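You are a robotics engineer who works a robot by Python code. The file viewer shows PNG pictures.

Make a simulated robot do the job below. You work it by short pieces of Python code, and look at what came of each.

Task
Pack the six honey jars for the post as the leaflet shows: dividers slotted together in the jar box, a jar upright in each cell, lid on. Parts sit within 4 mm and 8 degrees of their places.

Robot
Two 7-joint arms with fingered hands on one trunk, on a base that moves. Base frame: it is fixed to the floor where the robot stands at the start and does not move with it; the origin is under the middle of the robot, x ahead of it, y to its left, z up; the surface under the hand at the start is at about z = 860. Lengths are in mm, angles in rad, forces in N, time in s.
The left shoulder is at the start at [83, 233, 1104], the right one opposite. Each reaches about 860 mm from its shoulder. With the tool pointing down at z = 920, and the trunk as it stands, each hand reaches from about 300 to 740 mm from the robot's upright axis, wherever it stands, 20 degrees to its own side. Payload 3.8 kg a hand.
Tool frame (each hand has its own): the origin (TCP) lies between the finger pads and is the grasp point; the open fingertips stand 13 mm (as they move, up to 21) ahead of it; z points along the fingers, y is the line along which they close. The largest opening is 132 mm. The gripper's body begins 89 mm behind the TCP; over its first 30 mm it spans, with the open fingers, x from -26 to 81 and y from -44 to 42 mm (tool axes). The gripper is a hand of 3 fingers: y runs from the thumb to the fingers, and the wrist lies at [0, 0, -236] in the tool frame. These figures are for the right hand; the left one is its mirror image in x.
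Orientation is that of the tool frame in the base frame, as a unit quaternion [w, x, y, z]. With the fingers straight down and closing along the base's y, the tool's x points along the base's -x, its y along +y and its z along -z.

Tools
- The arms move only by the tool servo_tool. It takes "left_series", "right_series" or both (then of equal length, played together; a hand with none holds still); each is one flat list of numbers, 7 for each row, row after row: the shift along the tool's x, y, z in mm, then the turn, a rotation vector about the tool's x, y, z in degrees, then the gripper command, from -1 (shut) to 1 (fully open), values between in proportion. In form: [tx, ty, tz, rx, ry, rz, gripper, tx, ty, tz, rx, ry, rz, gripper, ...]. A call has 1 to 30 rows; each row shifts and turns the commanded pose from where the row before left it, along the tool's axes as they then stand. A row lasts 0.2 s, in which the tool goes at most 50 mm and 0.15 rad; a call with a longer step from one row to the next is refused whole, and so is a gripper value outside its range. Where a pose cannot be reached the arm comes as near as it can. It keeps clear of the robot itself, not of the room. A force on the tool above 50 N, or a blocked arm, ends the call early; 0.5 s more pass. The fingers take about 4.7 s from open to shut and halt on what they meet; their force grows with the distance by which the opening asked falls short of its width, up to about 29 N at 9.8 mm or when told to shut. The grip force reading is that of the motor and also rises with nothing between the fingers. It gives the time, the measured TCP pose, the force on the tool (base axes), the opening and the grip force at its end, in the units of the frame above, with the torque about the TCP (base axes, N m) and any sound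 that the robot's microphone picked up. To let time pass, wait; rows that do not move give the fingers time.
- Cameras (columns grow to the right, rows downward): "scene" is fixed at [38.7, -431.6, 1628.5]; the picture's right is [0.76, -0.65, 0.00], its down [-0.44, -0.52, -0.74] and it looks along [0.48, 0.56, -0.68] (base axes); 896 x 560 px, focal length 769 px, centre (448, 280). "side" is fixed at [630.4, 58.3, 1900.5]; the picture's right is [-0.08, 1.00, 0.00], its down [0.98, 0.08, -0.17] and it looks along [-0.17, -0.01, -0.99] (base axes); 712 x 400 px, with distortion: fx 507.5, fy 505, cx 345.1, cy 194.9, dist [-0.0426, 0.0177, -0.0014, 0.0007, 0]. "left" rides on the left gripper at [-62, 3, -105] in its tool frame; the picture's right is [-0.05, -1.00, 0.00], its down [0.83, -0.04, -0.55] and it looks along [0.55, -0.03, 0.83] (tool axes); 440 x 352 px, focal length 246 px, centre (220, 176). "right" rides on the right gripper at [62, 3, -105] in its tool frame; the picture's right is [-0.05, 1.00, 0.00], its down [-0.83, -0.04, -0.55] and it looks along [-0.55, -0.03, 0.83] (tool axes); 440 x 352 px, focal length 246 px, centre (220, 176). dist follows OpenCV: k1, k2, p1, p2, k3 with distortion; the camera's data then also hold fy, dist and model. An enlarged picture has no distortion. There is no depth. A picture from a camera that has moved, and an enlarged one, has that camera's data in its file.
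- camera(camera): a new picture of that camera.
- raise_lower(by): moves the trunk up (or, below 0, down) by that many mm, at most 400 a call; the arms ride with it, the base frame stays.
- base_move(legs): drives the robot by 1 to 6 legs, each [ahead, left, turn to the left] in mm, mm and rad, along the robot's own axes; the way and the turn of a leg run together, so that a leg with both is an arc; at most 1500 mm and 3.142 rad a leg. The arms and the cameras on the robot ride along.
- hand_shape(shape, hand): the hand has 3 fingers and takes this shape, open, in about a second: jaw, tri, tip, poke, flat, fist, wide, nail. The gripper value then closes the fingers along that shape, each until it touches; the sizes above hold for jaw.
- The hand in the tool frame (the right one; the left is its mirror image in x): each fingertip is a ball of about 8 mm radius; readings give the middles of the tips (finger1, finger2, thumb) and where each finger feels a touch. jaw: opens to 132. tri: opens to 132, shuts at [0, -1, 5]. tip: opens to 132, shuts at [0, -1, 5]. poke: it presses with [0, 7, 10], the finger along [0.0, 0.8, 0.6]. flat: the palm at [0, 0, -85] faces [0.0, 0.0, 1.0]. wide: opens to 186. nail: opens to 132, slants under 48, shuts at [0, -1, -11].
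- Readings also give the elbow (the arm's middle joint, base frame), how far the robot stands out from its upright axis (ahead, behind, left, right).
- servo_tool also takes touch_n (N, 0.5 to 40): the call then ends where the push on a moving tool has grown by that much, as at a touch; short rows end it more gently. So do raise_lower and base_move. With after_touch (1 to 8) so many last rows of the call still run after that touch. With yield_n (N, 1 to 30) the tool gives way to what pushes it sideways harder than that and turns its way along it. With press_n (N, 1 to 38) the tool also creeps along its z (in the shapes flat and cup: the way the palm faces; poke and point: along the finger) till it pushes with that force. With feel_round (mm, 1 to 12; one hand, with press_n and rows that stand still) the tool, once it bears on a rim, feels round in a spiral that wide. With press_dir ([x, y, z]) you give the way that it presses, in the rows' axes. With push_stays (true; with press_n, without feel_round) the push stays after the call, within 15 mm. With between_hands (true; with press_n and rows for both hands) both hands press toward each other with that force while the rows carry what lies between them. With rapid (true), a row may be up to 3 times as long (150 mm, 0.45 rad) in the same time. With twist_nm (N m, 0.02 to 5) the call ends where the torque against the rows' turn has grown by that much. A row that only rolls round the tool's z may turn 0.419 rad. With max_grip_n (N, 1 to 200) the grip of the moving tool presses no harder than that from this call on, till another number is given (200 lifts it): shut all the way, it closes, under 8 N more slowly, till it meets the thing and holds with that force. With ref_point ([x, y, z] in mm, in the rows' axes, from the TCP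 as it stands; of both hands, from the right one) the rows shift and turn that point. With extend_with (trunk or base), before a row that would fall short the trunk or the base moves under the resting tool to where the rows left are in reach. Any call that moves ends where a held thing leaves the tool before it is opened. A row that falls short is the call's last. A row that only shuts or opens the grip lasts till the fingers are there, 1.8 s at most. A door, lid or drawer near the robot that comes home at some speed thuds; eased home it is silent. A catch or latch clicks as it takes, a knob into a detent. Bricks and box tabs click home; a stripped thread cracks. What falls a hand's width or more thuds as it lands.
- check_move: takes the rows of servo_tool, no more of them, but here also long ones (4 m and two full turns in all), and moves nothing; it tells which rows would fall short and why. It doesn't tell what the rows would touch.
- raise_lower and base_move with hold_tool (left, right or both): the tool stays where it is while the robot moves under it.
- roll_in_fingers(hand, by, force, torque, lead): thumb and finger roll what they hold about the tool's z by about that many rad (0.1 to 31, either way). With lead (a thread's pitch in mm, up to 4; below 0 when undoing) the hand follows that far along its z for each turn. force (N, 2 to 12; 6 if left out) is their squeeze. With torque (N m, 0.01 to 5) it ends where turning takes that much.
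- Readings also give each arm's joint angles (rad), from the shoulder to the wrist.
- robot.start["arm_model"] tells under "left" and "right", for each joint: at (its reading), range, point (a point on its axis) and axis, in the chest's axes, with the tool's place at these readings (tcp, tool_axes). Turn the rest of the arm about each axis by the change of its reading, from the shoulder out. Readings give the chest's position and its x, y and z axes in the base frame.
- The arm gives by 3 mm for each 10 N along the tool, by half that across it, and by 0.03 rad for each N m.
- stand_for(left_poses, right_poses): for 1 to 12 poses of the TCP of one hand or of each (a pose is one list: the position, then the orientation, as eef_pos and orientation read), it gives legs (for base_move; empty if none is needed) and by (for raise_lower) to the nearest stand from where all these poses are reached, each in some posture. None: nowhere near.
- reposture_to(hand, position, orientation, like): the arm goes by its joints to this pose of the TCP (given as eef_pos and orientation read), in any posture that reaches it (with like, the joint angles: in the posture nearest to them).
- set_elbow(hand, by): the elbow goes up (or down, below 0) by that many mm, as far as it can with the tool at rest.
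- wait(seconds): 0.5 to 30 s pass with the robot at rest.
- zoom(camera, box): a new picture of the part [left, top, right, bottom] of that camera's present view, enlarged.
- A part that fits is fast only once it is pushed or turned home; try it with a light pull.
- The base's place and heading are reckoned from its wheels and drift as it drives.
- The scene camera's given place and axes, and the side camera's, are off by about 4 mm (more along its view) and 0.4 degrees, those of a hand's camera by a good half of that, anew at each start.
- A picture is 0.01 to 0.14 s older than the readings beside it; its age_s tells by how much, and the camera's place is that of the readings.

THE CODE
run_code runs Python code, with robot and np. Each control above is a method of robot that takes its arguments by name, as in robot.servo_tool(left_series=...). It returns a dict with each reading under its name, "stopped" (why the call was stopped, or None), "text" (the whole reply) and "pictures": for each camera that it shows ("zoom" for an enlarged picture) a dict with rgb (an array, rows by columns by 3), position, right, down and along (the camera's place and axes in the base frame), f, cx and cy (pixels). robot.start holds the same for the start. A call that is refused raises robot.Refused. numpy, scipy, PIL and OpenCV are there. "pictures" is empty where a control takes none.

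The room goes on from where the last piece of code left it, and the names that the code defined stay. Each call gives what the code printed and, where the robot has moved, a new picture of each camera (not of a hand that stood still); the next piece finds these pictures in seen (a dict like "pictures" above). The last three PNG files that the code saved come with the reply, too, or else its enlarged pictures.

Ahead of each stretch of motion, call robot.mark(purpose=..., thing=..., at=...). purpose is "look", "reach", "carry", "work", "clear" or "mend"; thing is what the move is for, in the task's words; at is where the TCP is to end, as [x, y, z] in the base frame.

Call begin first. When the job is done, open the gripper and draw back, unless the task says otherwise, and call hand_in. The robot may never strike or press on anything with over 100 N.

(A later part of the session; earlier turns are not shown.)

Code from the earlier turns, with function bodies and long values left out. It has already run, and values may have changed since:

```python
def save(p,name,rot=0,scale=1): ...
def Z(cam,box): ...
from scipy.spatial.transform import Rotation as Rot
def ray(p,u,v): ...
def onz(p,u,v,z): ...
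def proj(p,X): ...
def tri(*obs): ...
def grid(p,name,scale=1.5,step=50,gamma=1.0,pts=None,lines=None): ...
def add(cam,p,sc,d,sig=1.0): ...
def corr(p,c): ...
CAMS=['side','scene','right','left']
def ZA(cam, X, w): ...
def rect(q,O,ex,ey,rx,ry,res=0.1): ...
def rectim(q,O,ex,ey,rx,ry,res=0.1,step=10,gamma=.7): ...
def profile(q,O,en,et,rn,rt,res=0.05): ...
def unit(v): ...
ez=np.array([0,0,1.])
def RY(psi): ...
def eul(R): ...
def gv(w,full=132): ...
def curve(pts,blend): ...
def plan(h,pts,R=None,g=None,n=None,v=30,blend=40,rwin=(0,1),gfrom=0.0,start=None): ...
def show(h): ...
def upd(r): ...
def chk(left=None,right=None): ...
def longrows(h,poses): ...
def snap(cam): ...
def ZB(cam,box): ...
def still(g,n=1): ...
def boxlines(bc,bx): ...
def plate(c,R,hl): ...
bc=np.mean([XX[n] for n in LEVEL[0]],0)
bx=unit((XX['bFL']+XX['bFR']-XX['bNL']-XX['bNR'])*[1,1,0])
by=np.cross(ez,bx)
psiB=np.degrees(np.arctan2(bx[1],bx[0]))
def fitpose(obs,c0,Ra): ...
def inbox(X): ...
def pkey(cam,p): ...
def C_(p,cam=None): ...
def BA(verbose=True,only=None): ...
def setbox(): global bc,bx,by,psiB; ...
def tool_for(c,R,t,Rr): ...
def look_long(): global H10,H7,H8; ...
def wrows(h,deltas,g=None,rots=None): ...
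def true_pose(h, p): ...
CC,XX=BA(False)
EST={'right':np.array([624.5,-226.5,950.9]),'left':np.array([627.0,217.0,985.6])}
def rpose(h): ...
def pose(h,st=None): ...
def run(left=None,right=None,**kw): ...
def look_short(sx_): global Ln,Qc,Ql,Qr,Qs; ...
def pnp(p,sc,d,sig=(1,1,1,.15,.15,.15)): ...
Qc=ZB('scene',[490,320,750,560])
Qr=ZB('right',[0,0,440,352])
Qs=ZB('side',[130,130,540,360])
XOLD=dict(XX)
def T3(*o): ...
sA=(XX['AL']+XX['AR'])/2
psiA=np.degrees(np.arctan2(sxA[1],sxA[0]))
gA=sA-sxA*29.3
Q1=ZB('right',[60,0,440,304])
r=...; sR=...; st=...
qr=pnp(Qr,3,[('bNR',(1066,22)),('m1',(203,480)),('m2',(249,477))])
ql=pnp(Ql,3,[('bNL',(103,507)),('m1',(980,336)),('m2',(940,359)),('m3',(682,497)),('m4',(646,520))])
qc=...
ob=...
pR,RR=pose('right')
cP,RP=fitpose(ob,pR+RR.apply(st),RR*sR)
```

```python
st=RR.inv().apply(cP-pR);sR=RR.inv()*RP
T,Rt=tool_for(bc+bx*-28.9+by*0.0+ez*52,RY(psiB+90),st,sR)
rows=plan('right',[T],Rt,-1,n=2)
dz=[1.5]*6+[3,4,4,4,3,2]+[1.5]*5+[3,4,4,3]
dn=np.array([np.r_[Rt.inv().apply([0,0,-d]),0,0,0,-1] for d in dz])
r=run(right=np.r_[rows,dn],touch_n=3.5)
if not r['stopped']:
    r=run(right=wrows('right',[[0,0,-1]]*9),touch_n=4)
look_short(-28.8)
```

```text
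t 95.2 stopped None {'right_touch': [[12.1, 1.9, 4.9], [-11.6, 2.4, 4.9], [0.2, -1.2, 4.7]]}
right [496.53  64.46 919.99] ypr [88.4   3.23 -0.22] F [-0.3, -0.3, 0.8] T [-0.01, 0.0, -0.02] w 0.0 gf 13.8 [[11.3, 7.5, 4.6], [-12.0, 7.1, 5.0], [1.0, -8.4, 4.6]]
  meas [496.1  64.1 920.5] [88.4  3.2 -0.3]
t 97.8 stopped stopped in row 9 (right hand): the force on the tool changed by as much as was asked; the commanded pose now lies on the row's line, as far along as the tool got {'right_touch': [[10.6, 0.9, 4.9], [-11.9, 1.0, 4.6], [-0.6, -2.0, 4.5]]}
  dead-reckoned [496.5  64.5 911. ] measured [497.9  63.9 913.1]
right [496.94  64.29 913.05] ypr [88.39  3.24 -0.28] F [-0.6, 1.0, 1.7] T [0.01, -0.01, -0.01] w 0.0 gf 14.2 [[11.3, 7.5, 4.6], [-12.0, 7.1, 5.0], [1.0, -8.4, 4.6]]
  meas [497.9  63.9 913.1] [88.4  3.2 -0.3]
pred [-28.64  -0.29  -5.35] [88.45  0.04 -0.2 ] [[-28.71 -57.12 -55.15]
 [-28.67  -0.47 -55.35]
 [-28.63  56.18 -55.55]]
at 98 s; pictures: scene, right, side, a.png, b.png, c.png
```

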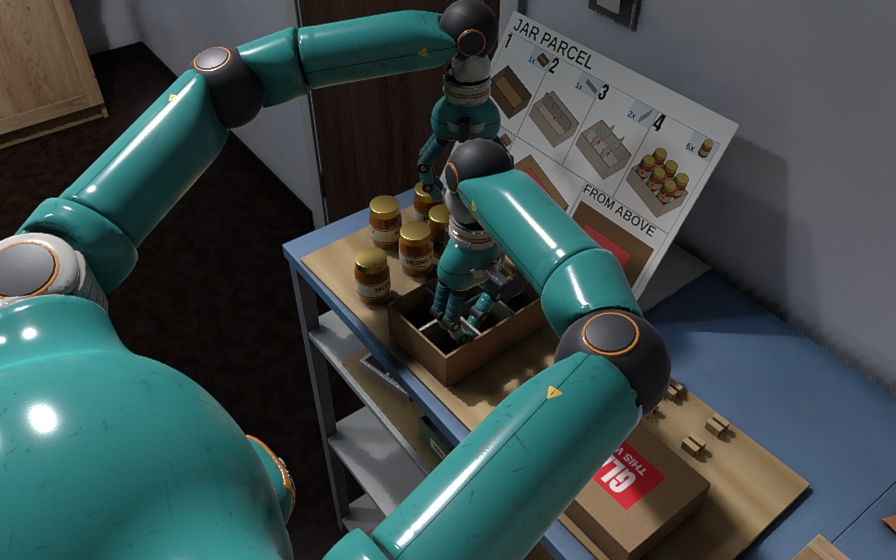

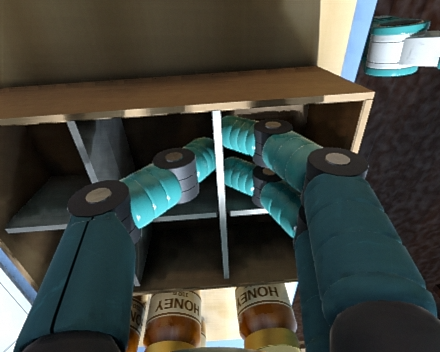

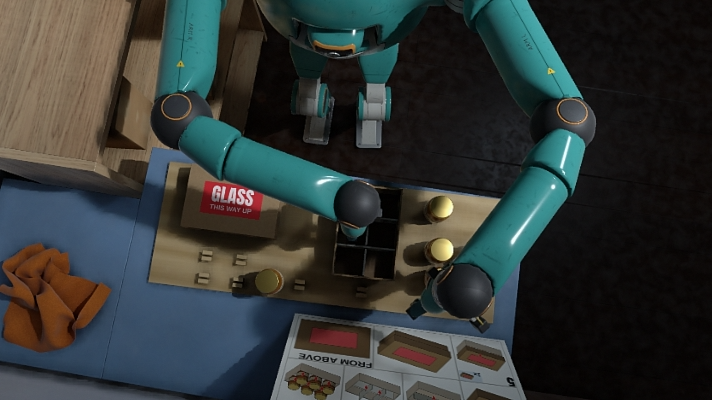

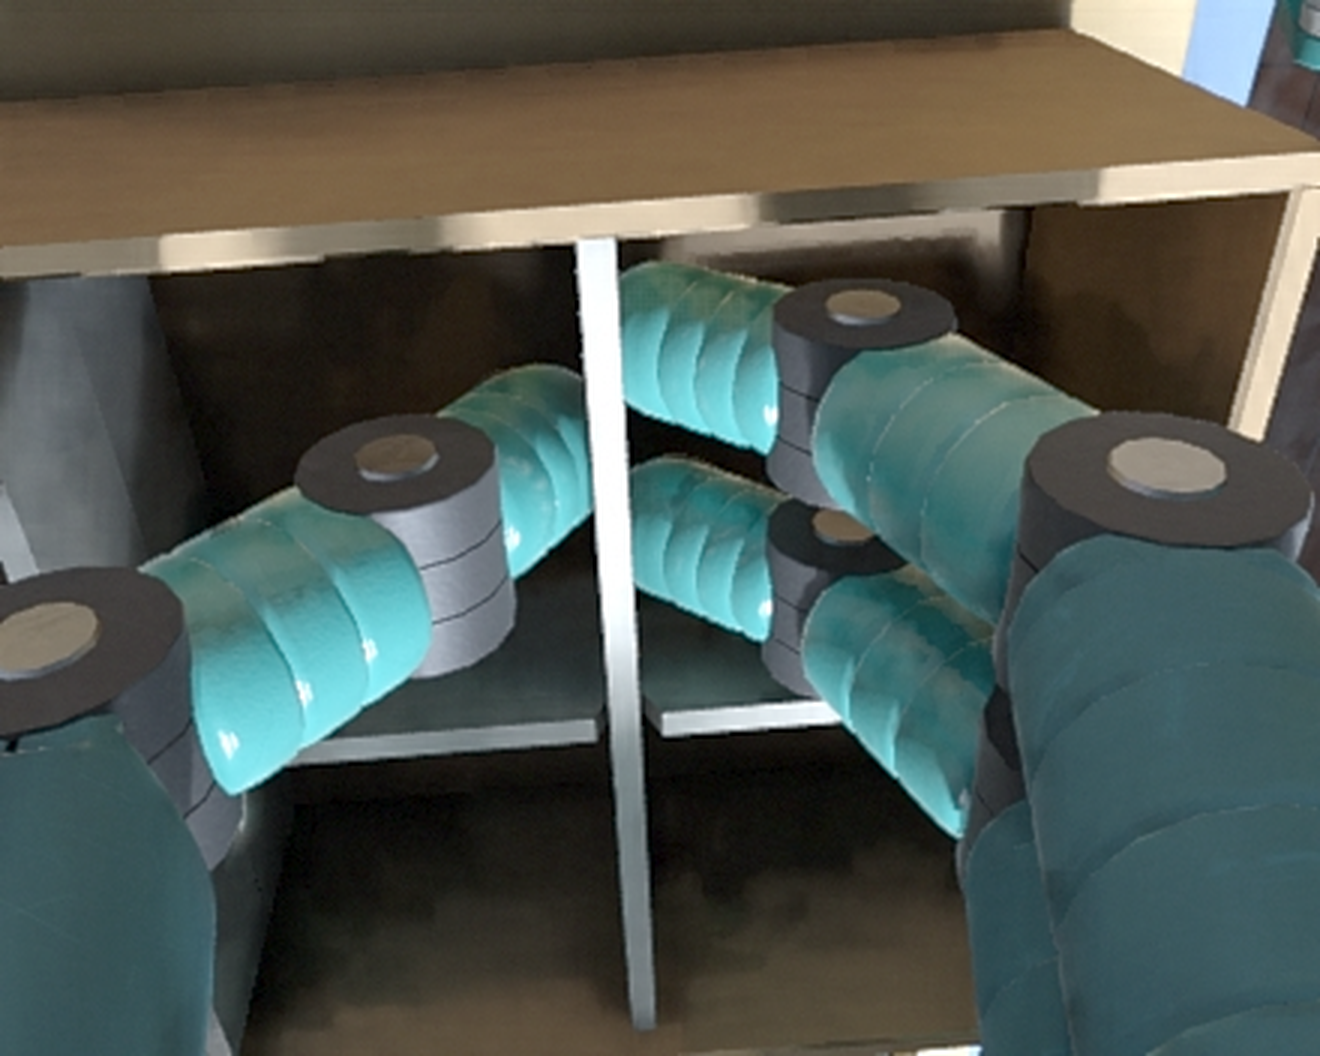

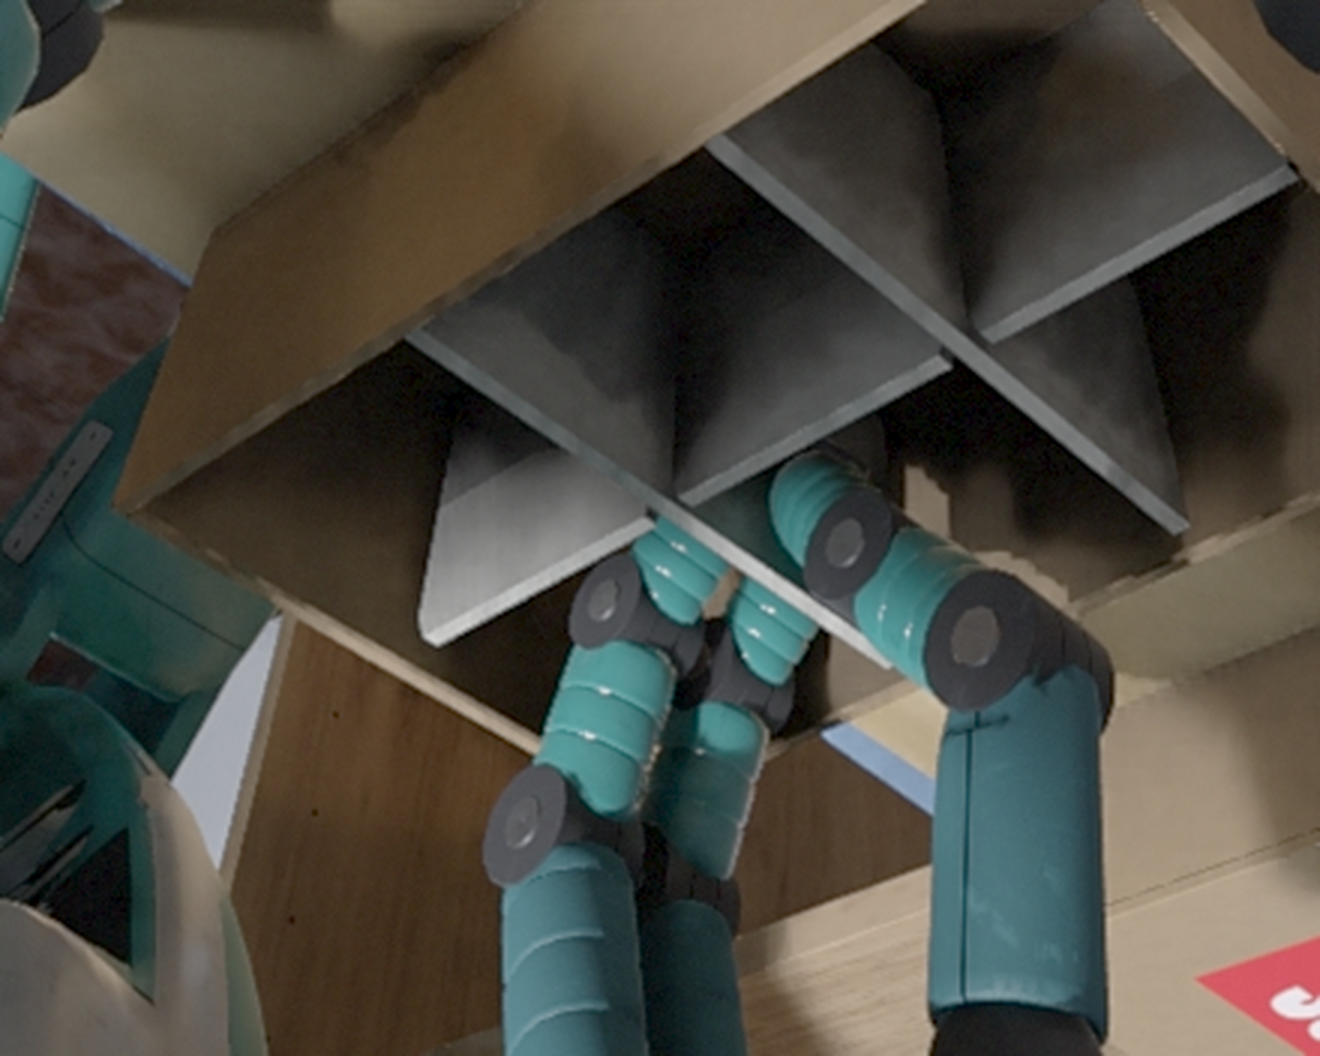

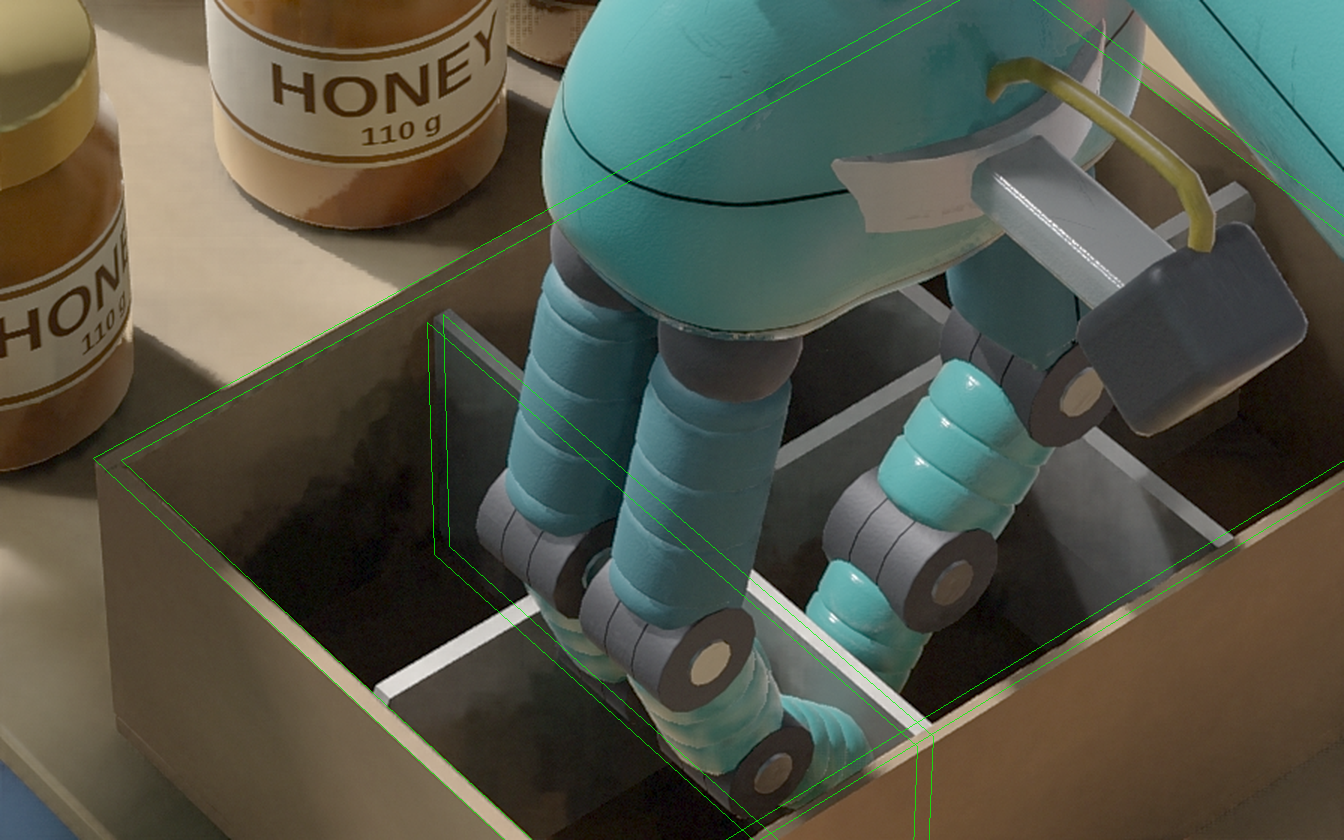

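```python
pR,RR=pose('right');robot.mark(purpose='clear',thing='short divider',at=[float(pR[0]),float(pR[1]),947.0])
r=run(right=np.r_[still(gv(16)),wrows('right',[[0,0,6],[0,0,12],[0,0,16]],g=gv(16))])
def circ(c,rad,n=48): return [np.array(c)+rad*np.array([np.cos(a),np.sin(a),0]) for a in np.linspace(0,2*np.pi,n)]
if 'right_touch' not in r:
    j=XX['j6'];pR,RR=pose('right')
    robot.mark(purpose='reach',thing='honey jar',at=[float(j[0]),float(j[1]),940.0])
    r=run(right=plan('right',[[pR[0],pR[1],985],[j[0],j[1],990],[j[0],j[1],966]],RY(88.5),gv(60),v=35,blend=25))
    for c in CAMS: snap(c)
    Q1=ZB('right',[110,40,330,216]);grid(C_(Q1),'a.png',2,lines=[circ(j,22)],gamma=.8,step=0)
    N2=ZB('side',[322,178,422,286]);grid(C_(N2),'b.png',1.8,gamma=.55,step=0,lines=boxlines(bc,bx))
    N3=ZB('scene',[340,170,565,390]);grid(C_(N3),'c.png',1.5,gamma=.6,step=0,lines=boxlines(bc,bx))
```

```text
t 99.8 stopped None {}
right [497.06  64.   947.13] ypr [88.39  3.24 -0.28] F [-0.6, 0.1, -0.2] T [-0.02, 0.0, 0.0] w 15.8 gf 0.0 [[12.3, 15.4, 5.1], [-11.2, 16.1, 5.0], [-0.6, -17.2, 3.8]]
  meas [497.3  63.3 947.3] [88.4  3.2 -0.3]
t 102.3 stopped None {}
right [637.49 -89.9  965.95] ypr [88.42  0.11  0.12] F [-0.2, -0.1, 0.2] T [-0.07, 0.02, -0.01] w 58.8 gf 0.0 [[11.9, 36.9, 4.6], [-11.4, 38.8, 5.0], [-0.3, -38.8, 3.2]]
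  meas [637.1 -90.5 965.8] [88.4  0.2  0.2]
at 102 s; pictures: scene, right, side, a.png, b.png, c.png
```

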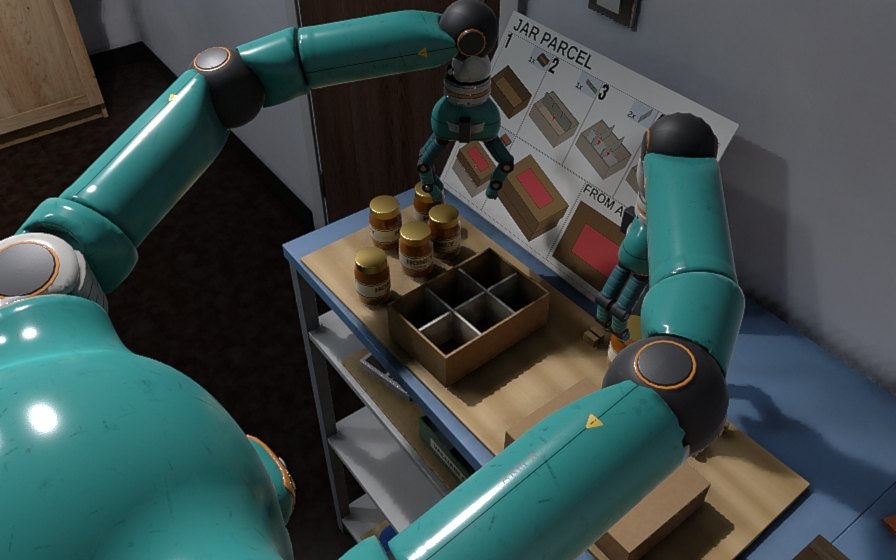

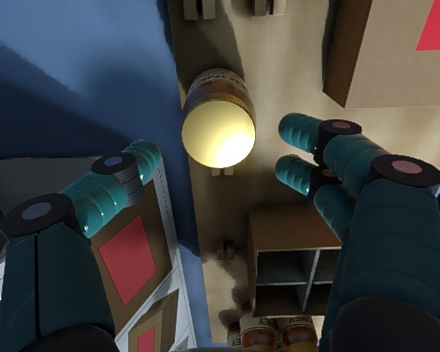

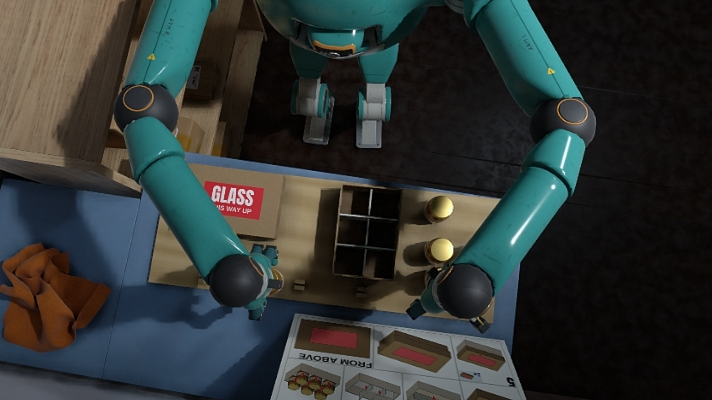

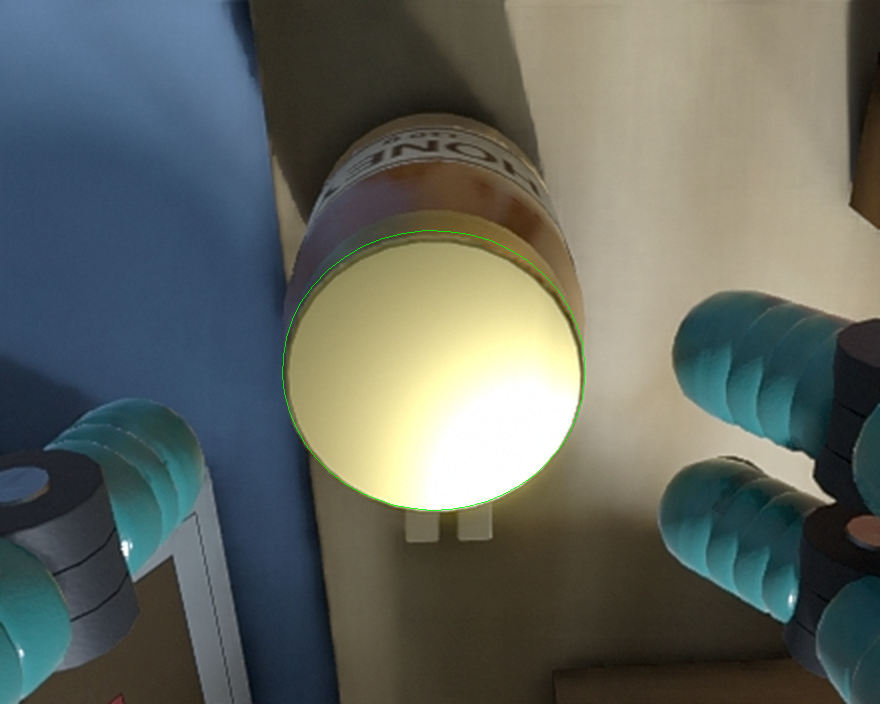

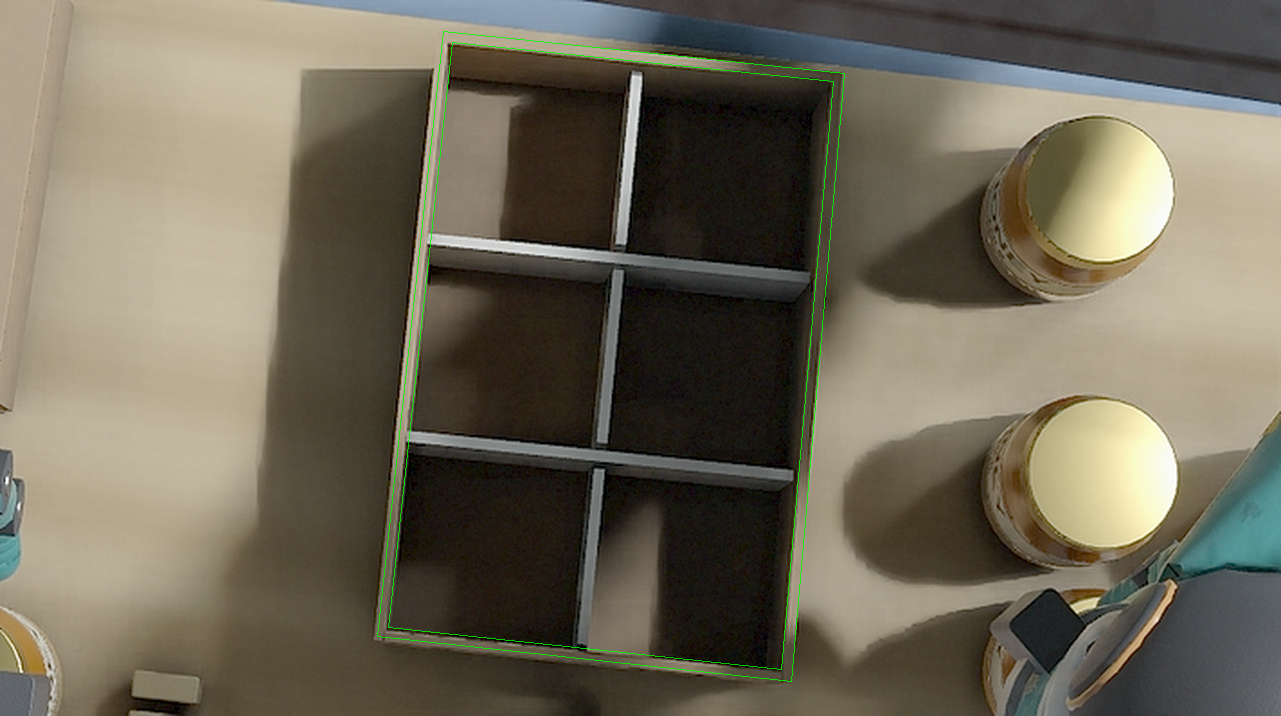

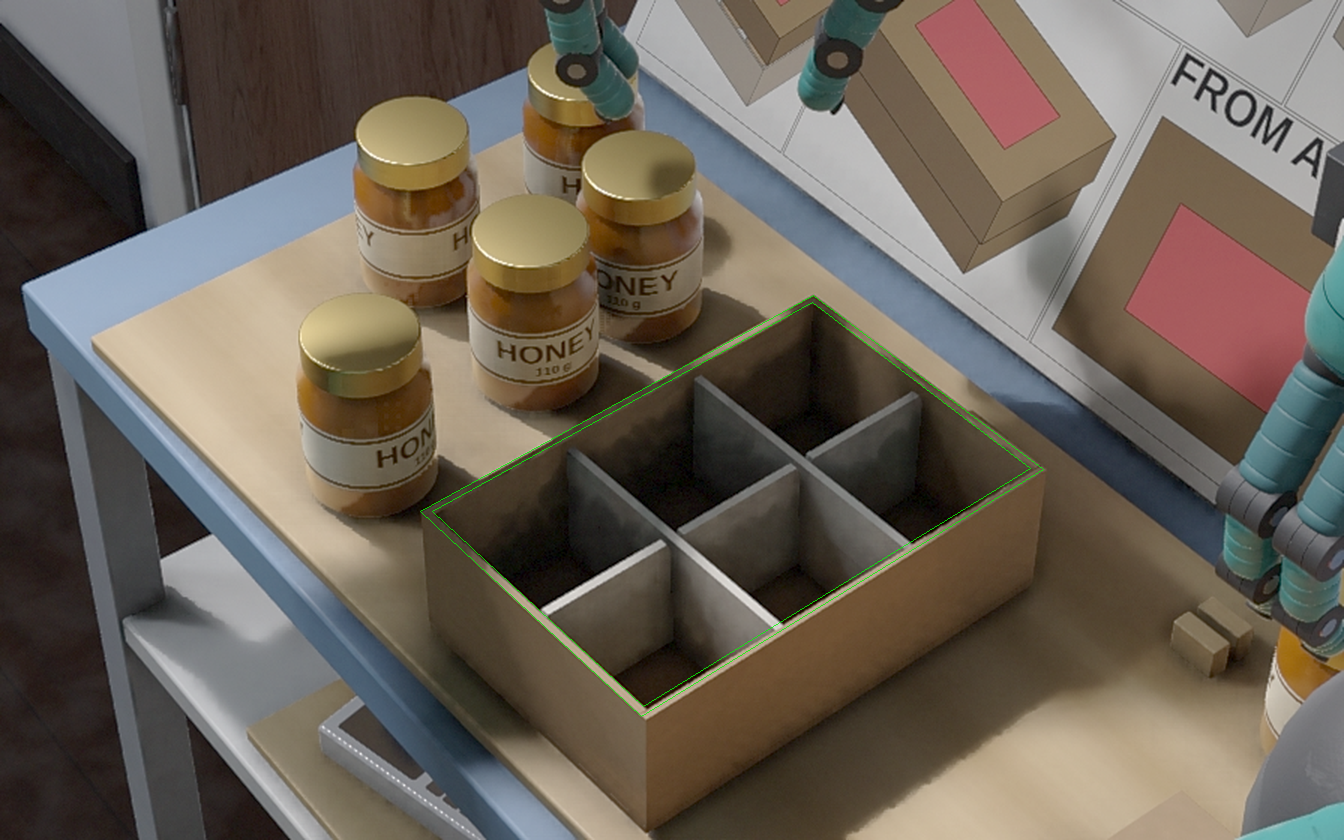

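```python
bc=bc+[0.4,-0.7,0]
def cell(i,k): return bc+bx*(58.6*i+0.4)+by*(29.3*k)
def pick(h,j,psi,z=940.3):
    T=np.array(j)-RY(psi).apply([0,1,0]);T[2]=z
    r=run(**{h:plan(h,[T],RY(psi),gv(55),n=4)},touch_n=4)
    if r['stopped']: return False
    r=run(**{h:still(-1)},max_grip_n=18)
    t=r.get(h+'_touch');return bool(t) and all(t) and 34<r[h+'_grip_width']<48
def carry(h,c,psi,zt=1028,zend=1006):
    p,R=pose(h);T=np.array(c)-RY(psi).apply([0,1,0]);T[2]=zend
    robot.mark(purpose='carry',thing='honey jar',at=[float(T[0]),float(T[1]),943.0])
    return run(**{h:plan(h,[[p[0],p[1],zt],[T[0],T[1],zt],T],RY(psi),-1,v=26,blend=20,rwin=(0.3,0.9))})
def look_jar(h,c):
    for k in CAMS: snap(k)
    p,R=pose(h);top=p+R.apply([0,1,0]);L=[circ(top,21.8),circ(top+R.apply([0,0,66]),25.1)]+boxlines(bc,bx)
    L2=[[c+bx*27.8*a+by*27.8*b-ez*4.5 for a,b in [(1,1),(1,-1),(-1,-1),(-1,1),(1,1)]]]
    grid(C_(ZB(h,[60,0,380,256])),'a.png',2.5,lines=L+L2,gamma=.7,step=0)
    grid(C_(ZA('scene',c+ez*25,90)),'b.png',1.3,lines=L+L2,gamma=.6,step=0)
if pick('right',XX['j6'],88.5):
    carry('right',cell(1,-1),88.5,zt=1018);look_jar('right',cell(1,-1))
```

```text
t 103.8 stopped None {}
right [638.46 -89.6  940.31] ypr [88.42 -0.17 -0.17] F [-0.9, 0.7, -0.3] T [0.01, 0.01, -0.01] w 54.9 gf 0.0 [[12.1, 35.0, 4.6], [-12.1, 34.6, 5.7], [-0.2, -36.8, 4.2]]
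  meas [638.  -89.4 940.3] [88.4 -0.2 -0.2]
t 105.3 stopped None {'left_mean force': [-0.07, 0.11, 0.0], 'right_mean force': [-0.02, -0.04, 0.18], 'right_touch': [[8.9, 20.7, 5.1], [-8.2, 20.7, 4.8], [-1.2, -20.0, 3.2]]}
right [638.37 -89.61 940.21] ypr [88.39 -0.22 -0.22] F [-0.2, -0.5, 0.7] T [0.02, -0.01, 0.0] w 36.6 gf 17.3 [[11.5, 24.6, 4.9], [-11.3, 26.7, 5.0], [-0.1, -26.0, 4.1]]
  meas [638.1 -89.6 940. ] [88.4 -0.2 -0.2]
t 108.2 stopped None {'right_touch': [[9.5, 21.2, 5.7], [-9.2, 21.1, 5.1], [-1.1, -19.7, 4.0]]}
right [ 586.19   61.05 1006.34] ypr [88.53  0.23  0.  ] F [0.1, -0.2, -1.0] T [0.03, 0.01, -0.01] w 36.2 gf 18.1 [[11.5, 24.6, 4.9], [-11.3, 26.7, 5.0], [-0.1, -26.0, 4.1]]
  meas [ 586.2   60.4 1007.1] [88.5  0.3  0. ]
at 108 s; pictures: scene, right, side, a.png, b.png
```

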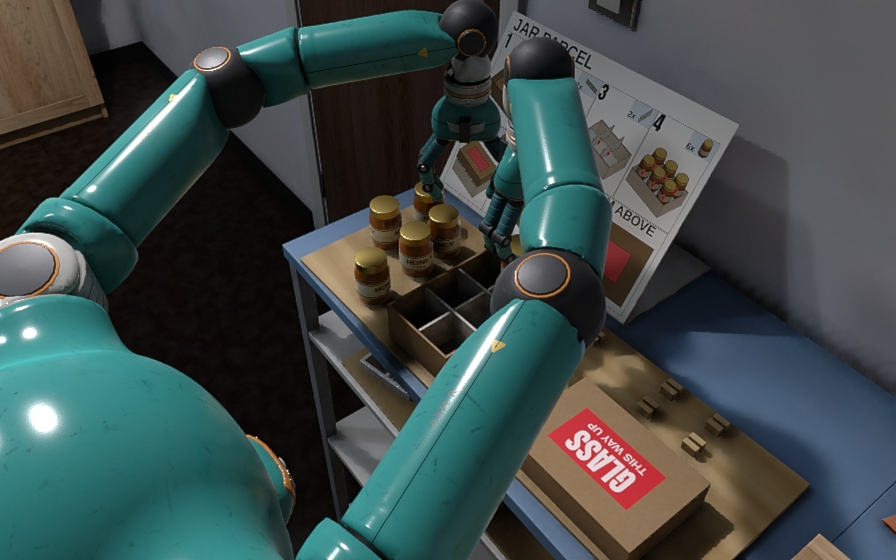

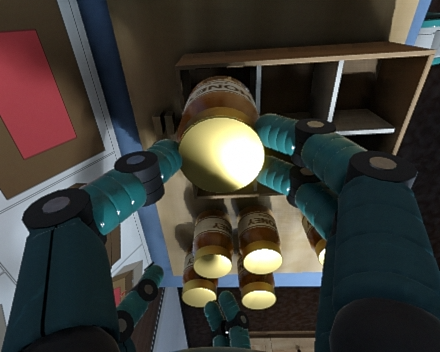

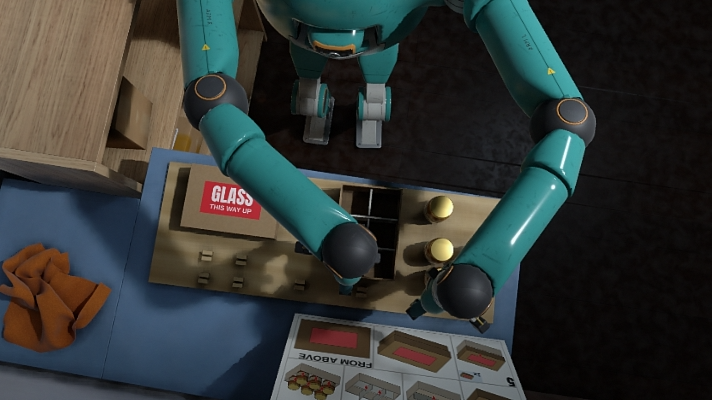

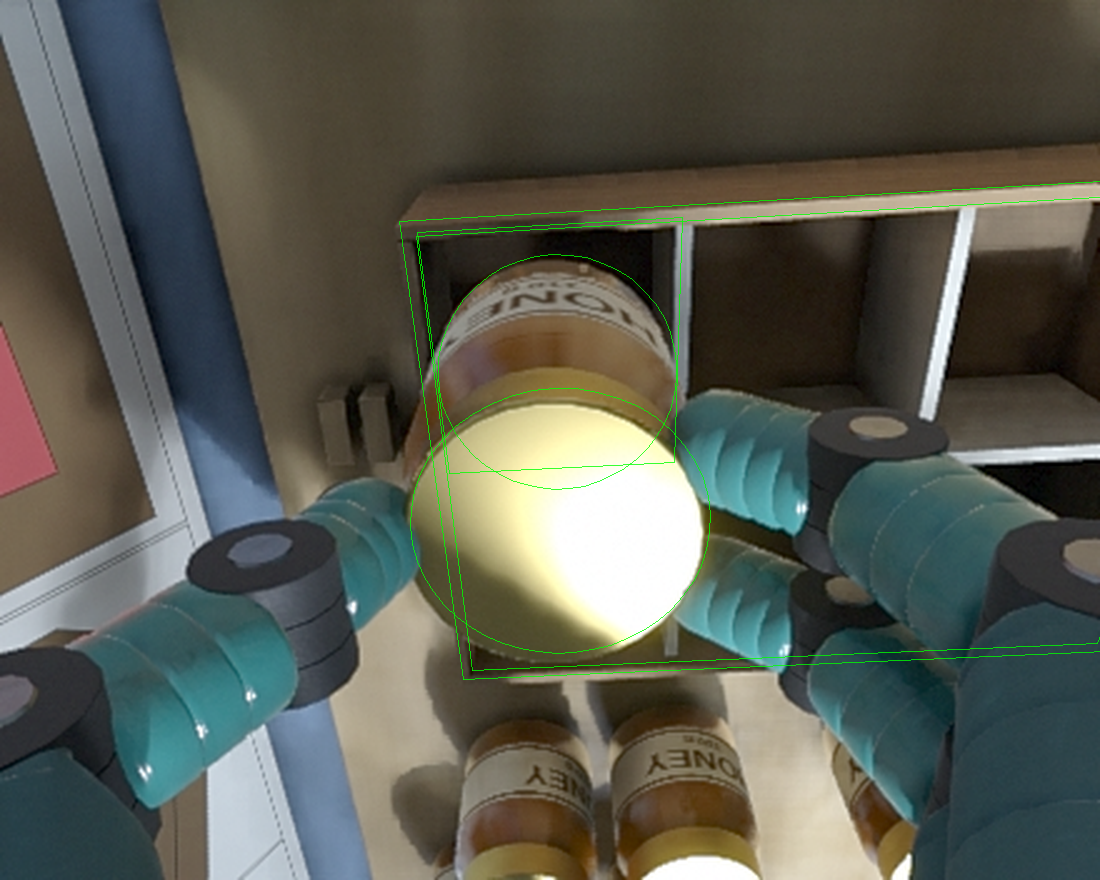

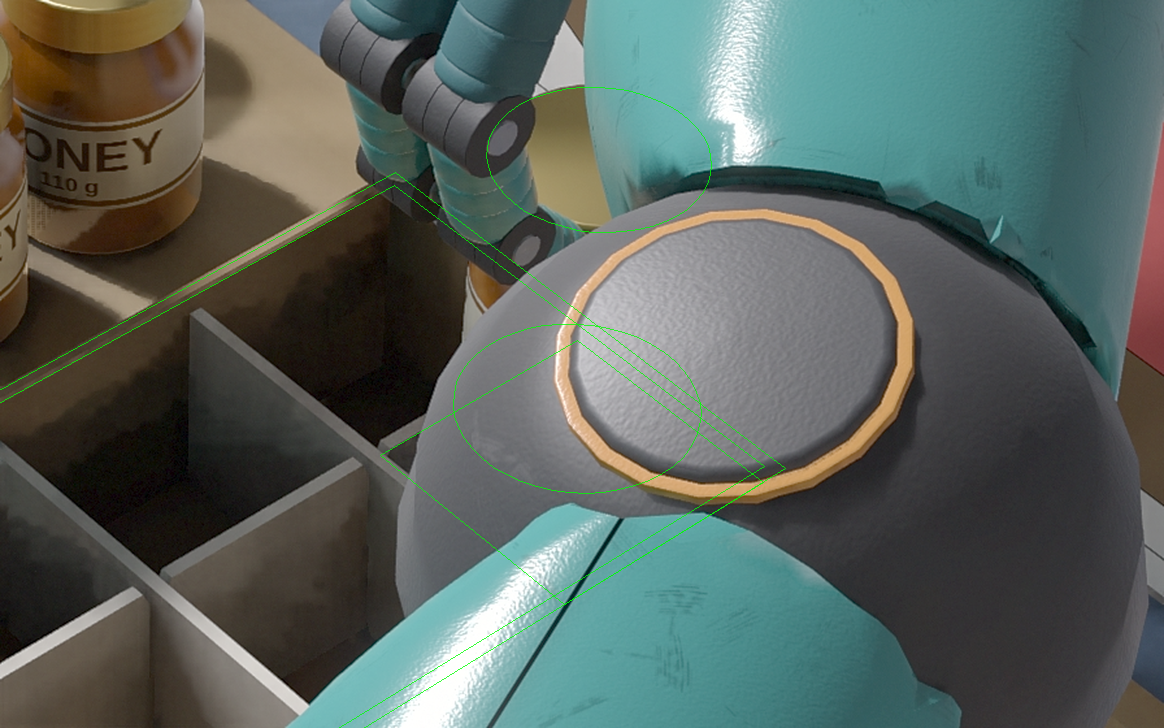

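```python
def lower(h,dxy=(0,0)):
    p,R=pose(h);D=p[2]-946.5
    dz=[2,3,3,3]+[(D-16)/9]*9+[3,2]+[1]*7
    ds=[[0,0,-d] for d in dz]
    for i in range(2): ds[i][0]=dxy[0]/2;ds[i][1]=dxy[1]/2
    r=run(**{h:wrows(h,ds)},touch_n=3)
    return r['stopped'] and EST[h][2]<945.5
ok=lower('right');print(ok)
snap('left');grid(C_(ZB('left',[115,155,330,327])),'a.png',2.5,gamma=.6,step=0)
```

```text
t 113.0 stopped stopped in row 21 (right hand): the force on the tool changed by as much as was asked; the commanded pose now lies on the row's line, as far along as the tool got {'right_touch': [[9.1, 20.6, 5.9], [-9.2, 21.0, 4.7], [-1.1, -20.5, 3.9]]}
  dead-reckoned [586.2  61.  939.5] measured [585.5  61.2 943.8]
right [585.97  61.09 943.79] ypr [88.54  0.24  0.08] F [0.7, 0.0, -0.2] T [-0.04, -0.02, -0.01] w 36.2 gf 18.2 [[11.0, 26.3, 4.9], [-11.3, 26.7, 5.0], [-0.1, -26.0, 4.1]]
  meas [585.5  61.2 943.8] [88.5  0.2  0.1]
True
at 113 s; pictures: scene, right, side, a.png
```

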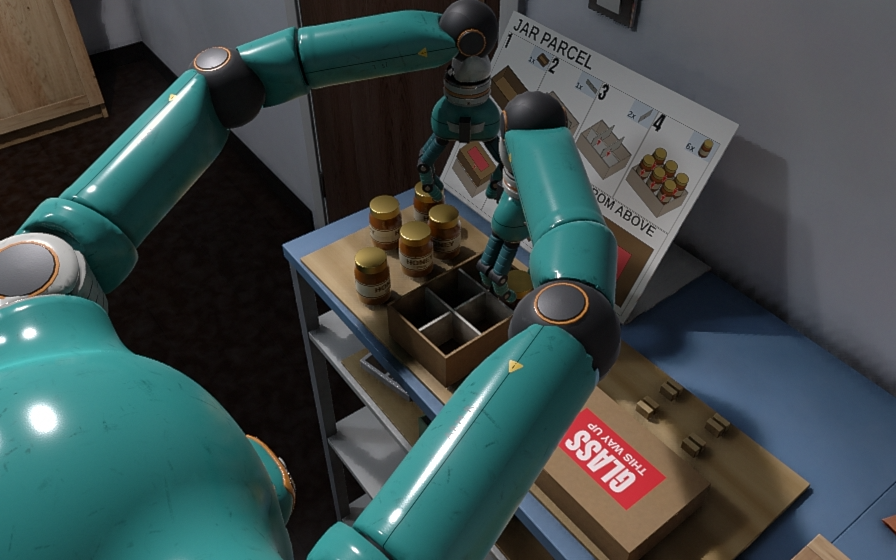

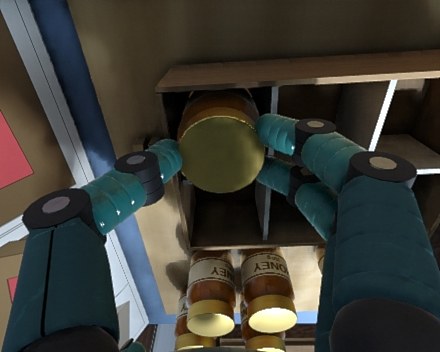

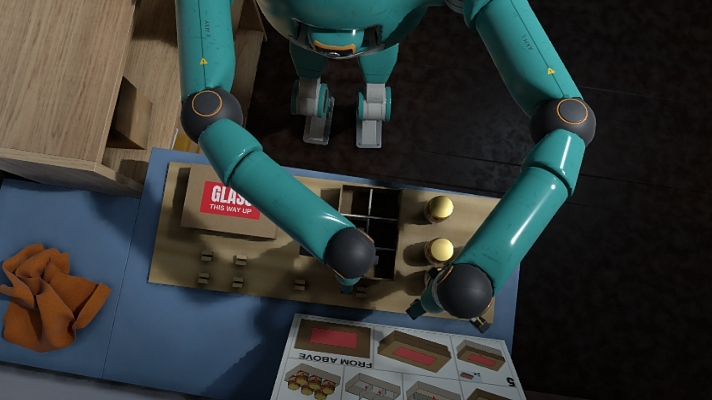

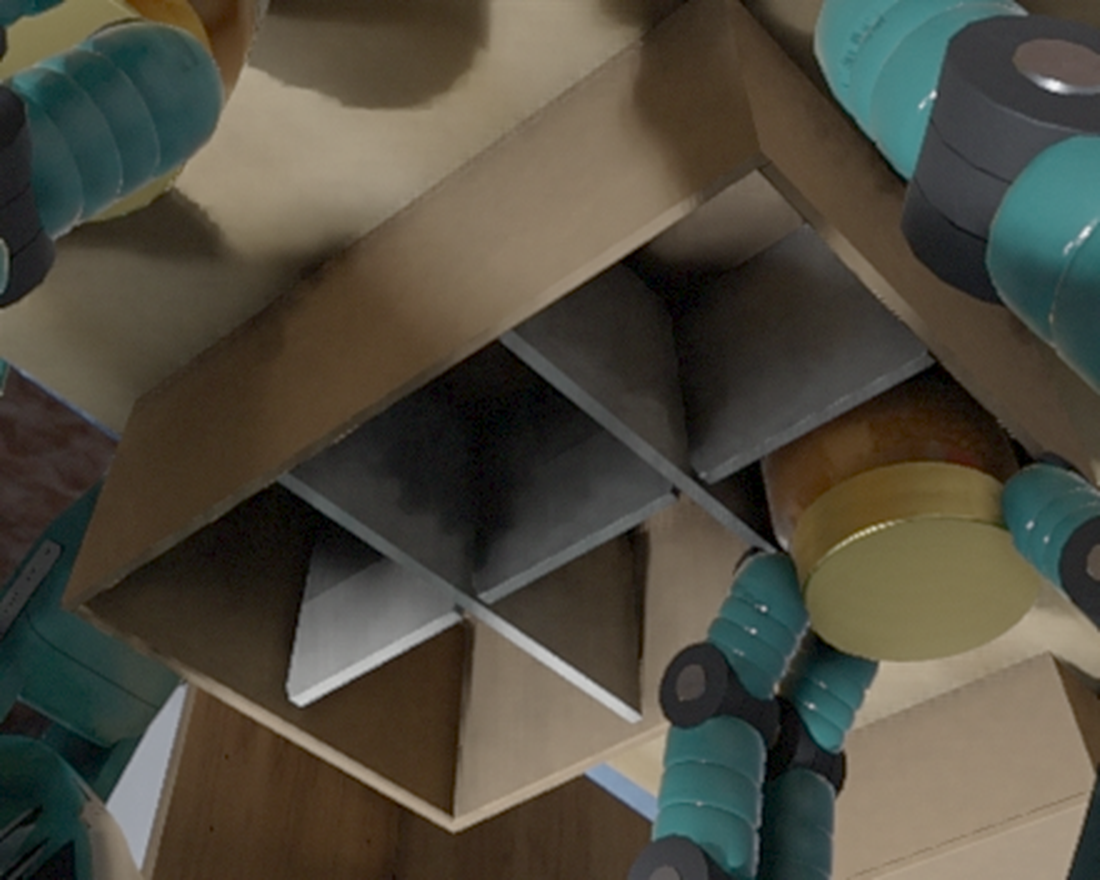

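```python
def release(h):
    p,R=pose(h);robot.mark(purpose='clear',thing='honey jar',at=[float(p[0]),float(p[1]),966.0])
    r=run(**{h:np.r_[still(gv(54)),wrows(h,[[0,0,7],[0,0,15]],g=gv(54))]})
    return h+'_touch' not in r
n3=C_(N3)
for k,uv in dict(j1=(360,333),j2=(530,231),j3=(412,130),j4=(638,166),j5=(582,74)).items():
    XX[k]=onz(n3,uv[0]/1.5,uv[1]/1.5,940.3);print(k,XX[k])
Qd=ZB('side',[170,160,300,245]);qd=C_(Qd)
qs=C_(Qs);lidc=np.mean([onz(qs,u/1.8,v/1.8,911.5) for u,v in [(243,157),(424,180),(410,276),(226,253)]],0);print(lidc)
if release('right'):
    j=XX['j4'];pR,RR=pose('right');T=j-RY(41).apply([0,1,0])
    robot.mark(purpose='reach',thing='honey jar',at=[float(T[0]),float(T[1]),940.0])
    r=run(right=plan('right',[[pR[0],pR[1],985],[lidc[0],lidc[1],975]],RY(87.5),1,n=13,blend=15),left=plan('left',[[T[0],T[1],975],[T[0],T[1],965]],RY(41),gv(55),n=13,blend=10))
    for c in CAMS: snap(c)
    L=[circ(XX['j%d'%i],21.8) for i in range(1,6)]
    grid(C_(ZB('left',[0,0,440,352])),'a.png',2.5,lines=L+boxlines(bc,bx),gamma=.8,step=0)
    grid(C_(ZB('scene',[340,170,565,390])),'b.png',1.5,gamma=.6,step=0,lines=L+boxlines(bc,bx))
```

```text
j1 [469.7 230.1 940.3]
j2 [552.  235.1 940.3]
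j3 [556.2 312.9 940.3]
j4 [607.8 238.7 940.3]
j5 [629.4 298.  940.3]
[ 484.3 -180.1  911.5]
t 114.8 stopped None {}
right [585.93  61.14 965.23] ypr [88.54  0.3   0.03] F [-0.3, -0.8, -0.4] T [0.0, -0.03, 0.0] w 53.9 gf 0.0 [[11.8, 35.2, 5.4], [-11.4, 35.1, 5.1], [-0.2, -35.7, 3.9]]
  meas [585.8  61.3 963.9] [88.5  0.3  0. ]
t 117.8 stopped None {}
left [608.52 237.79 965.  ] ypr [40.98  0.06  0.15] F [-0.4, 0.1, -0.4] T [-0.04, 0.02, -0.02] w 54.6 gf 0.1 [[-12.3, 34.4, 5.9], [11.5, 35.6, 5.3], [0.1, -36.9, 4.3]]
  meas [608.6 237.5 965. ] [41.   0.1  0.2]
right [ 484.44 -180.14  975.27] ypr [87.78 -0.4   0.16] F [0.5, 0.1, -0.1] T [0.0, 0.0, 0.0] w 130.9 gf 0.1 [[11.9, 73.9, 4.7], [-12.2, 73.6, 4.6], [0.9, -75.0, 3.3]]
  meas [ 484.9 -180.2  975.9] [87.9 -0.6  0.2]
at 118 s; pictures: scene, right, left, side, a.png, b.png
```

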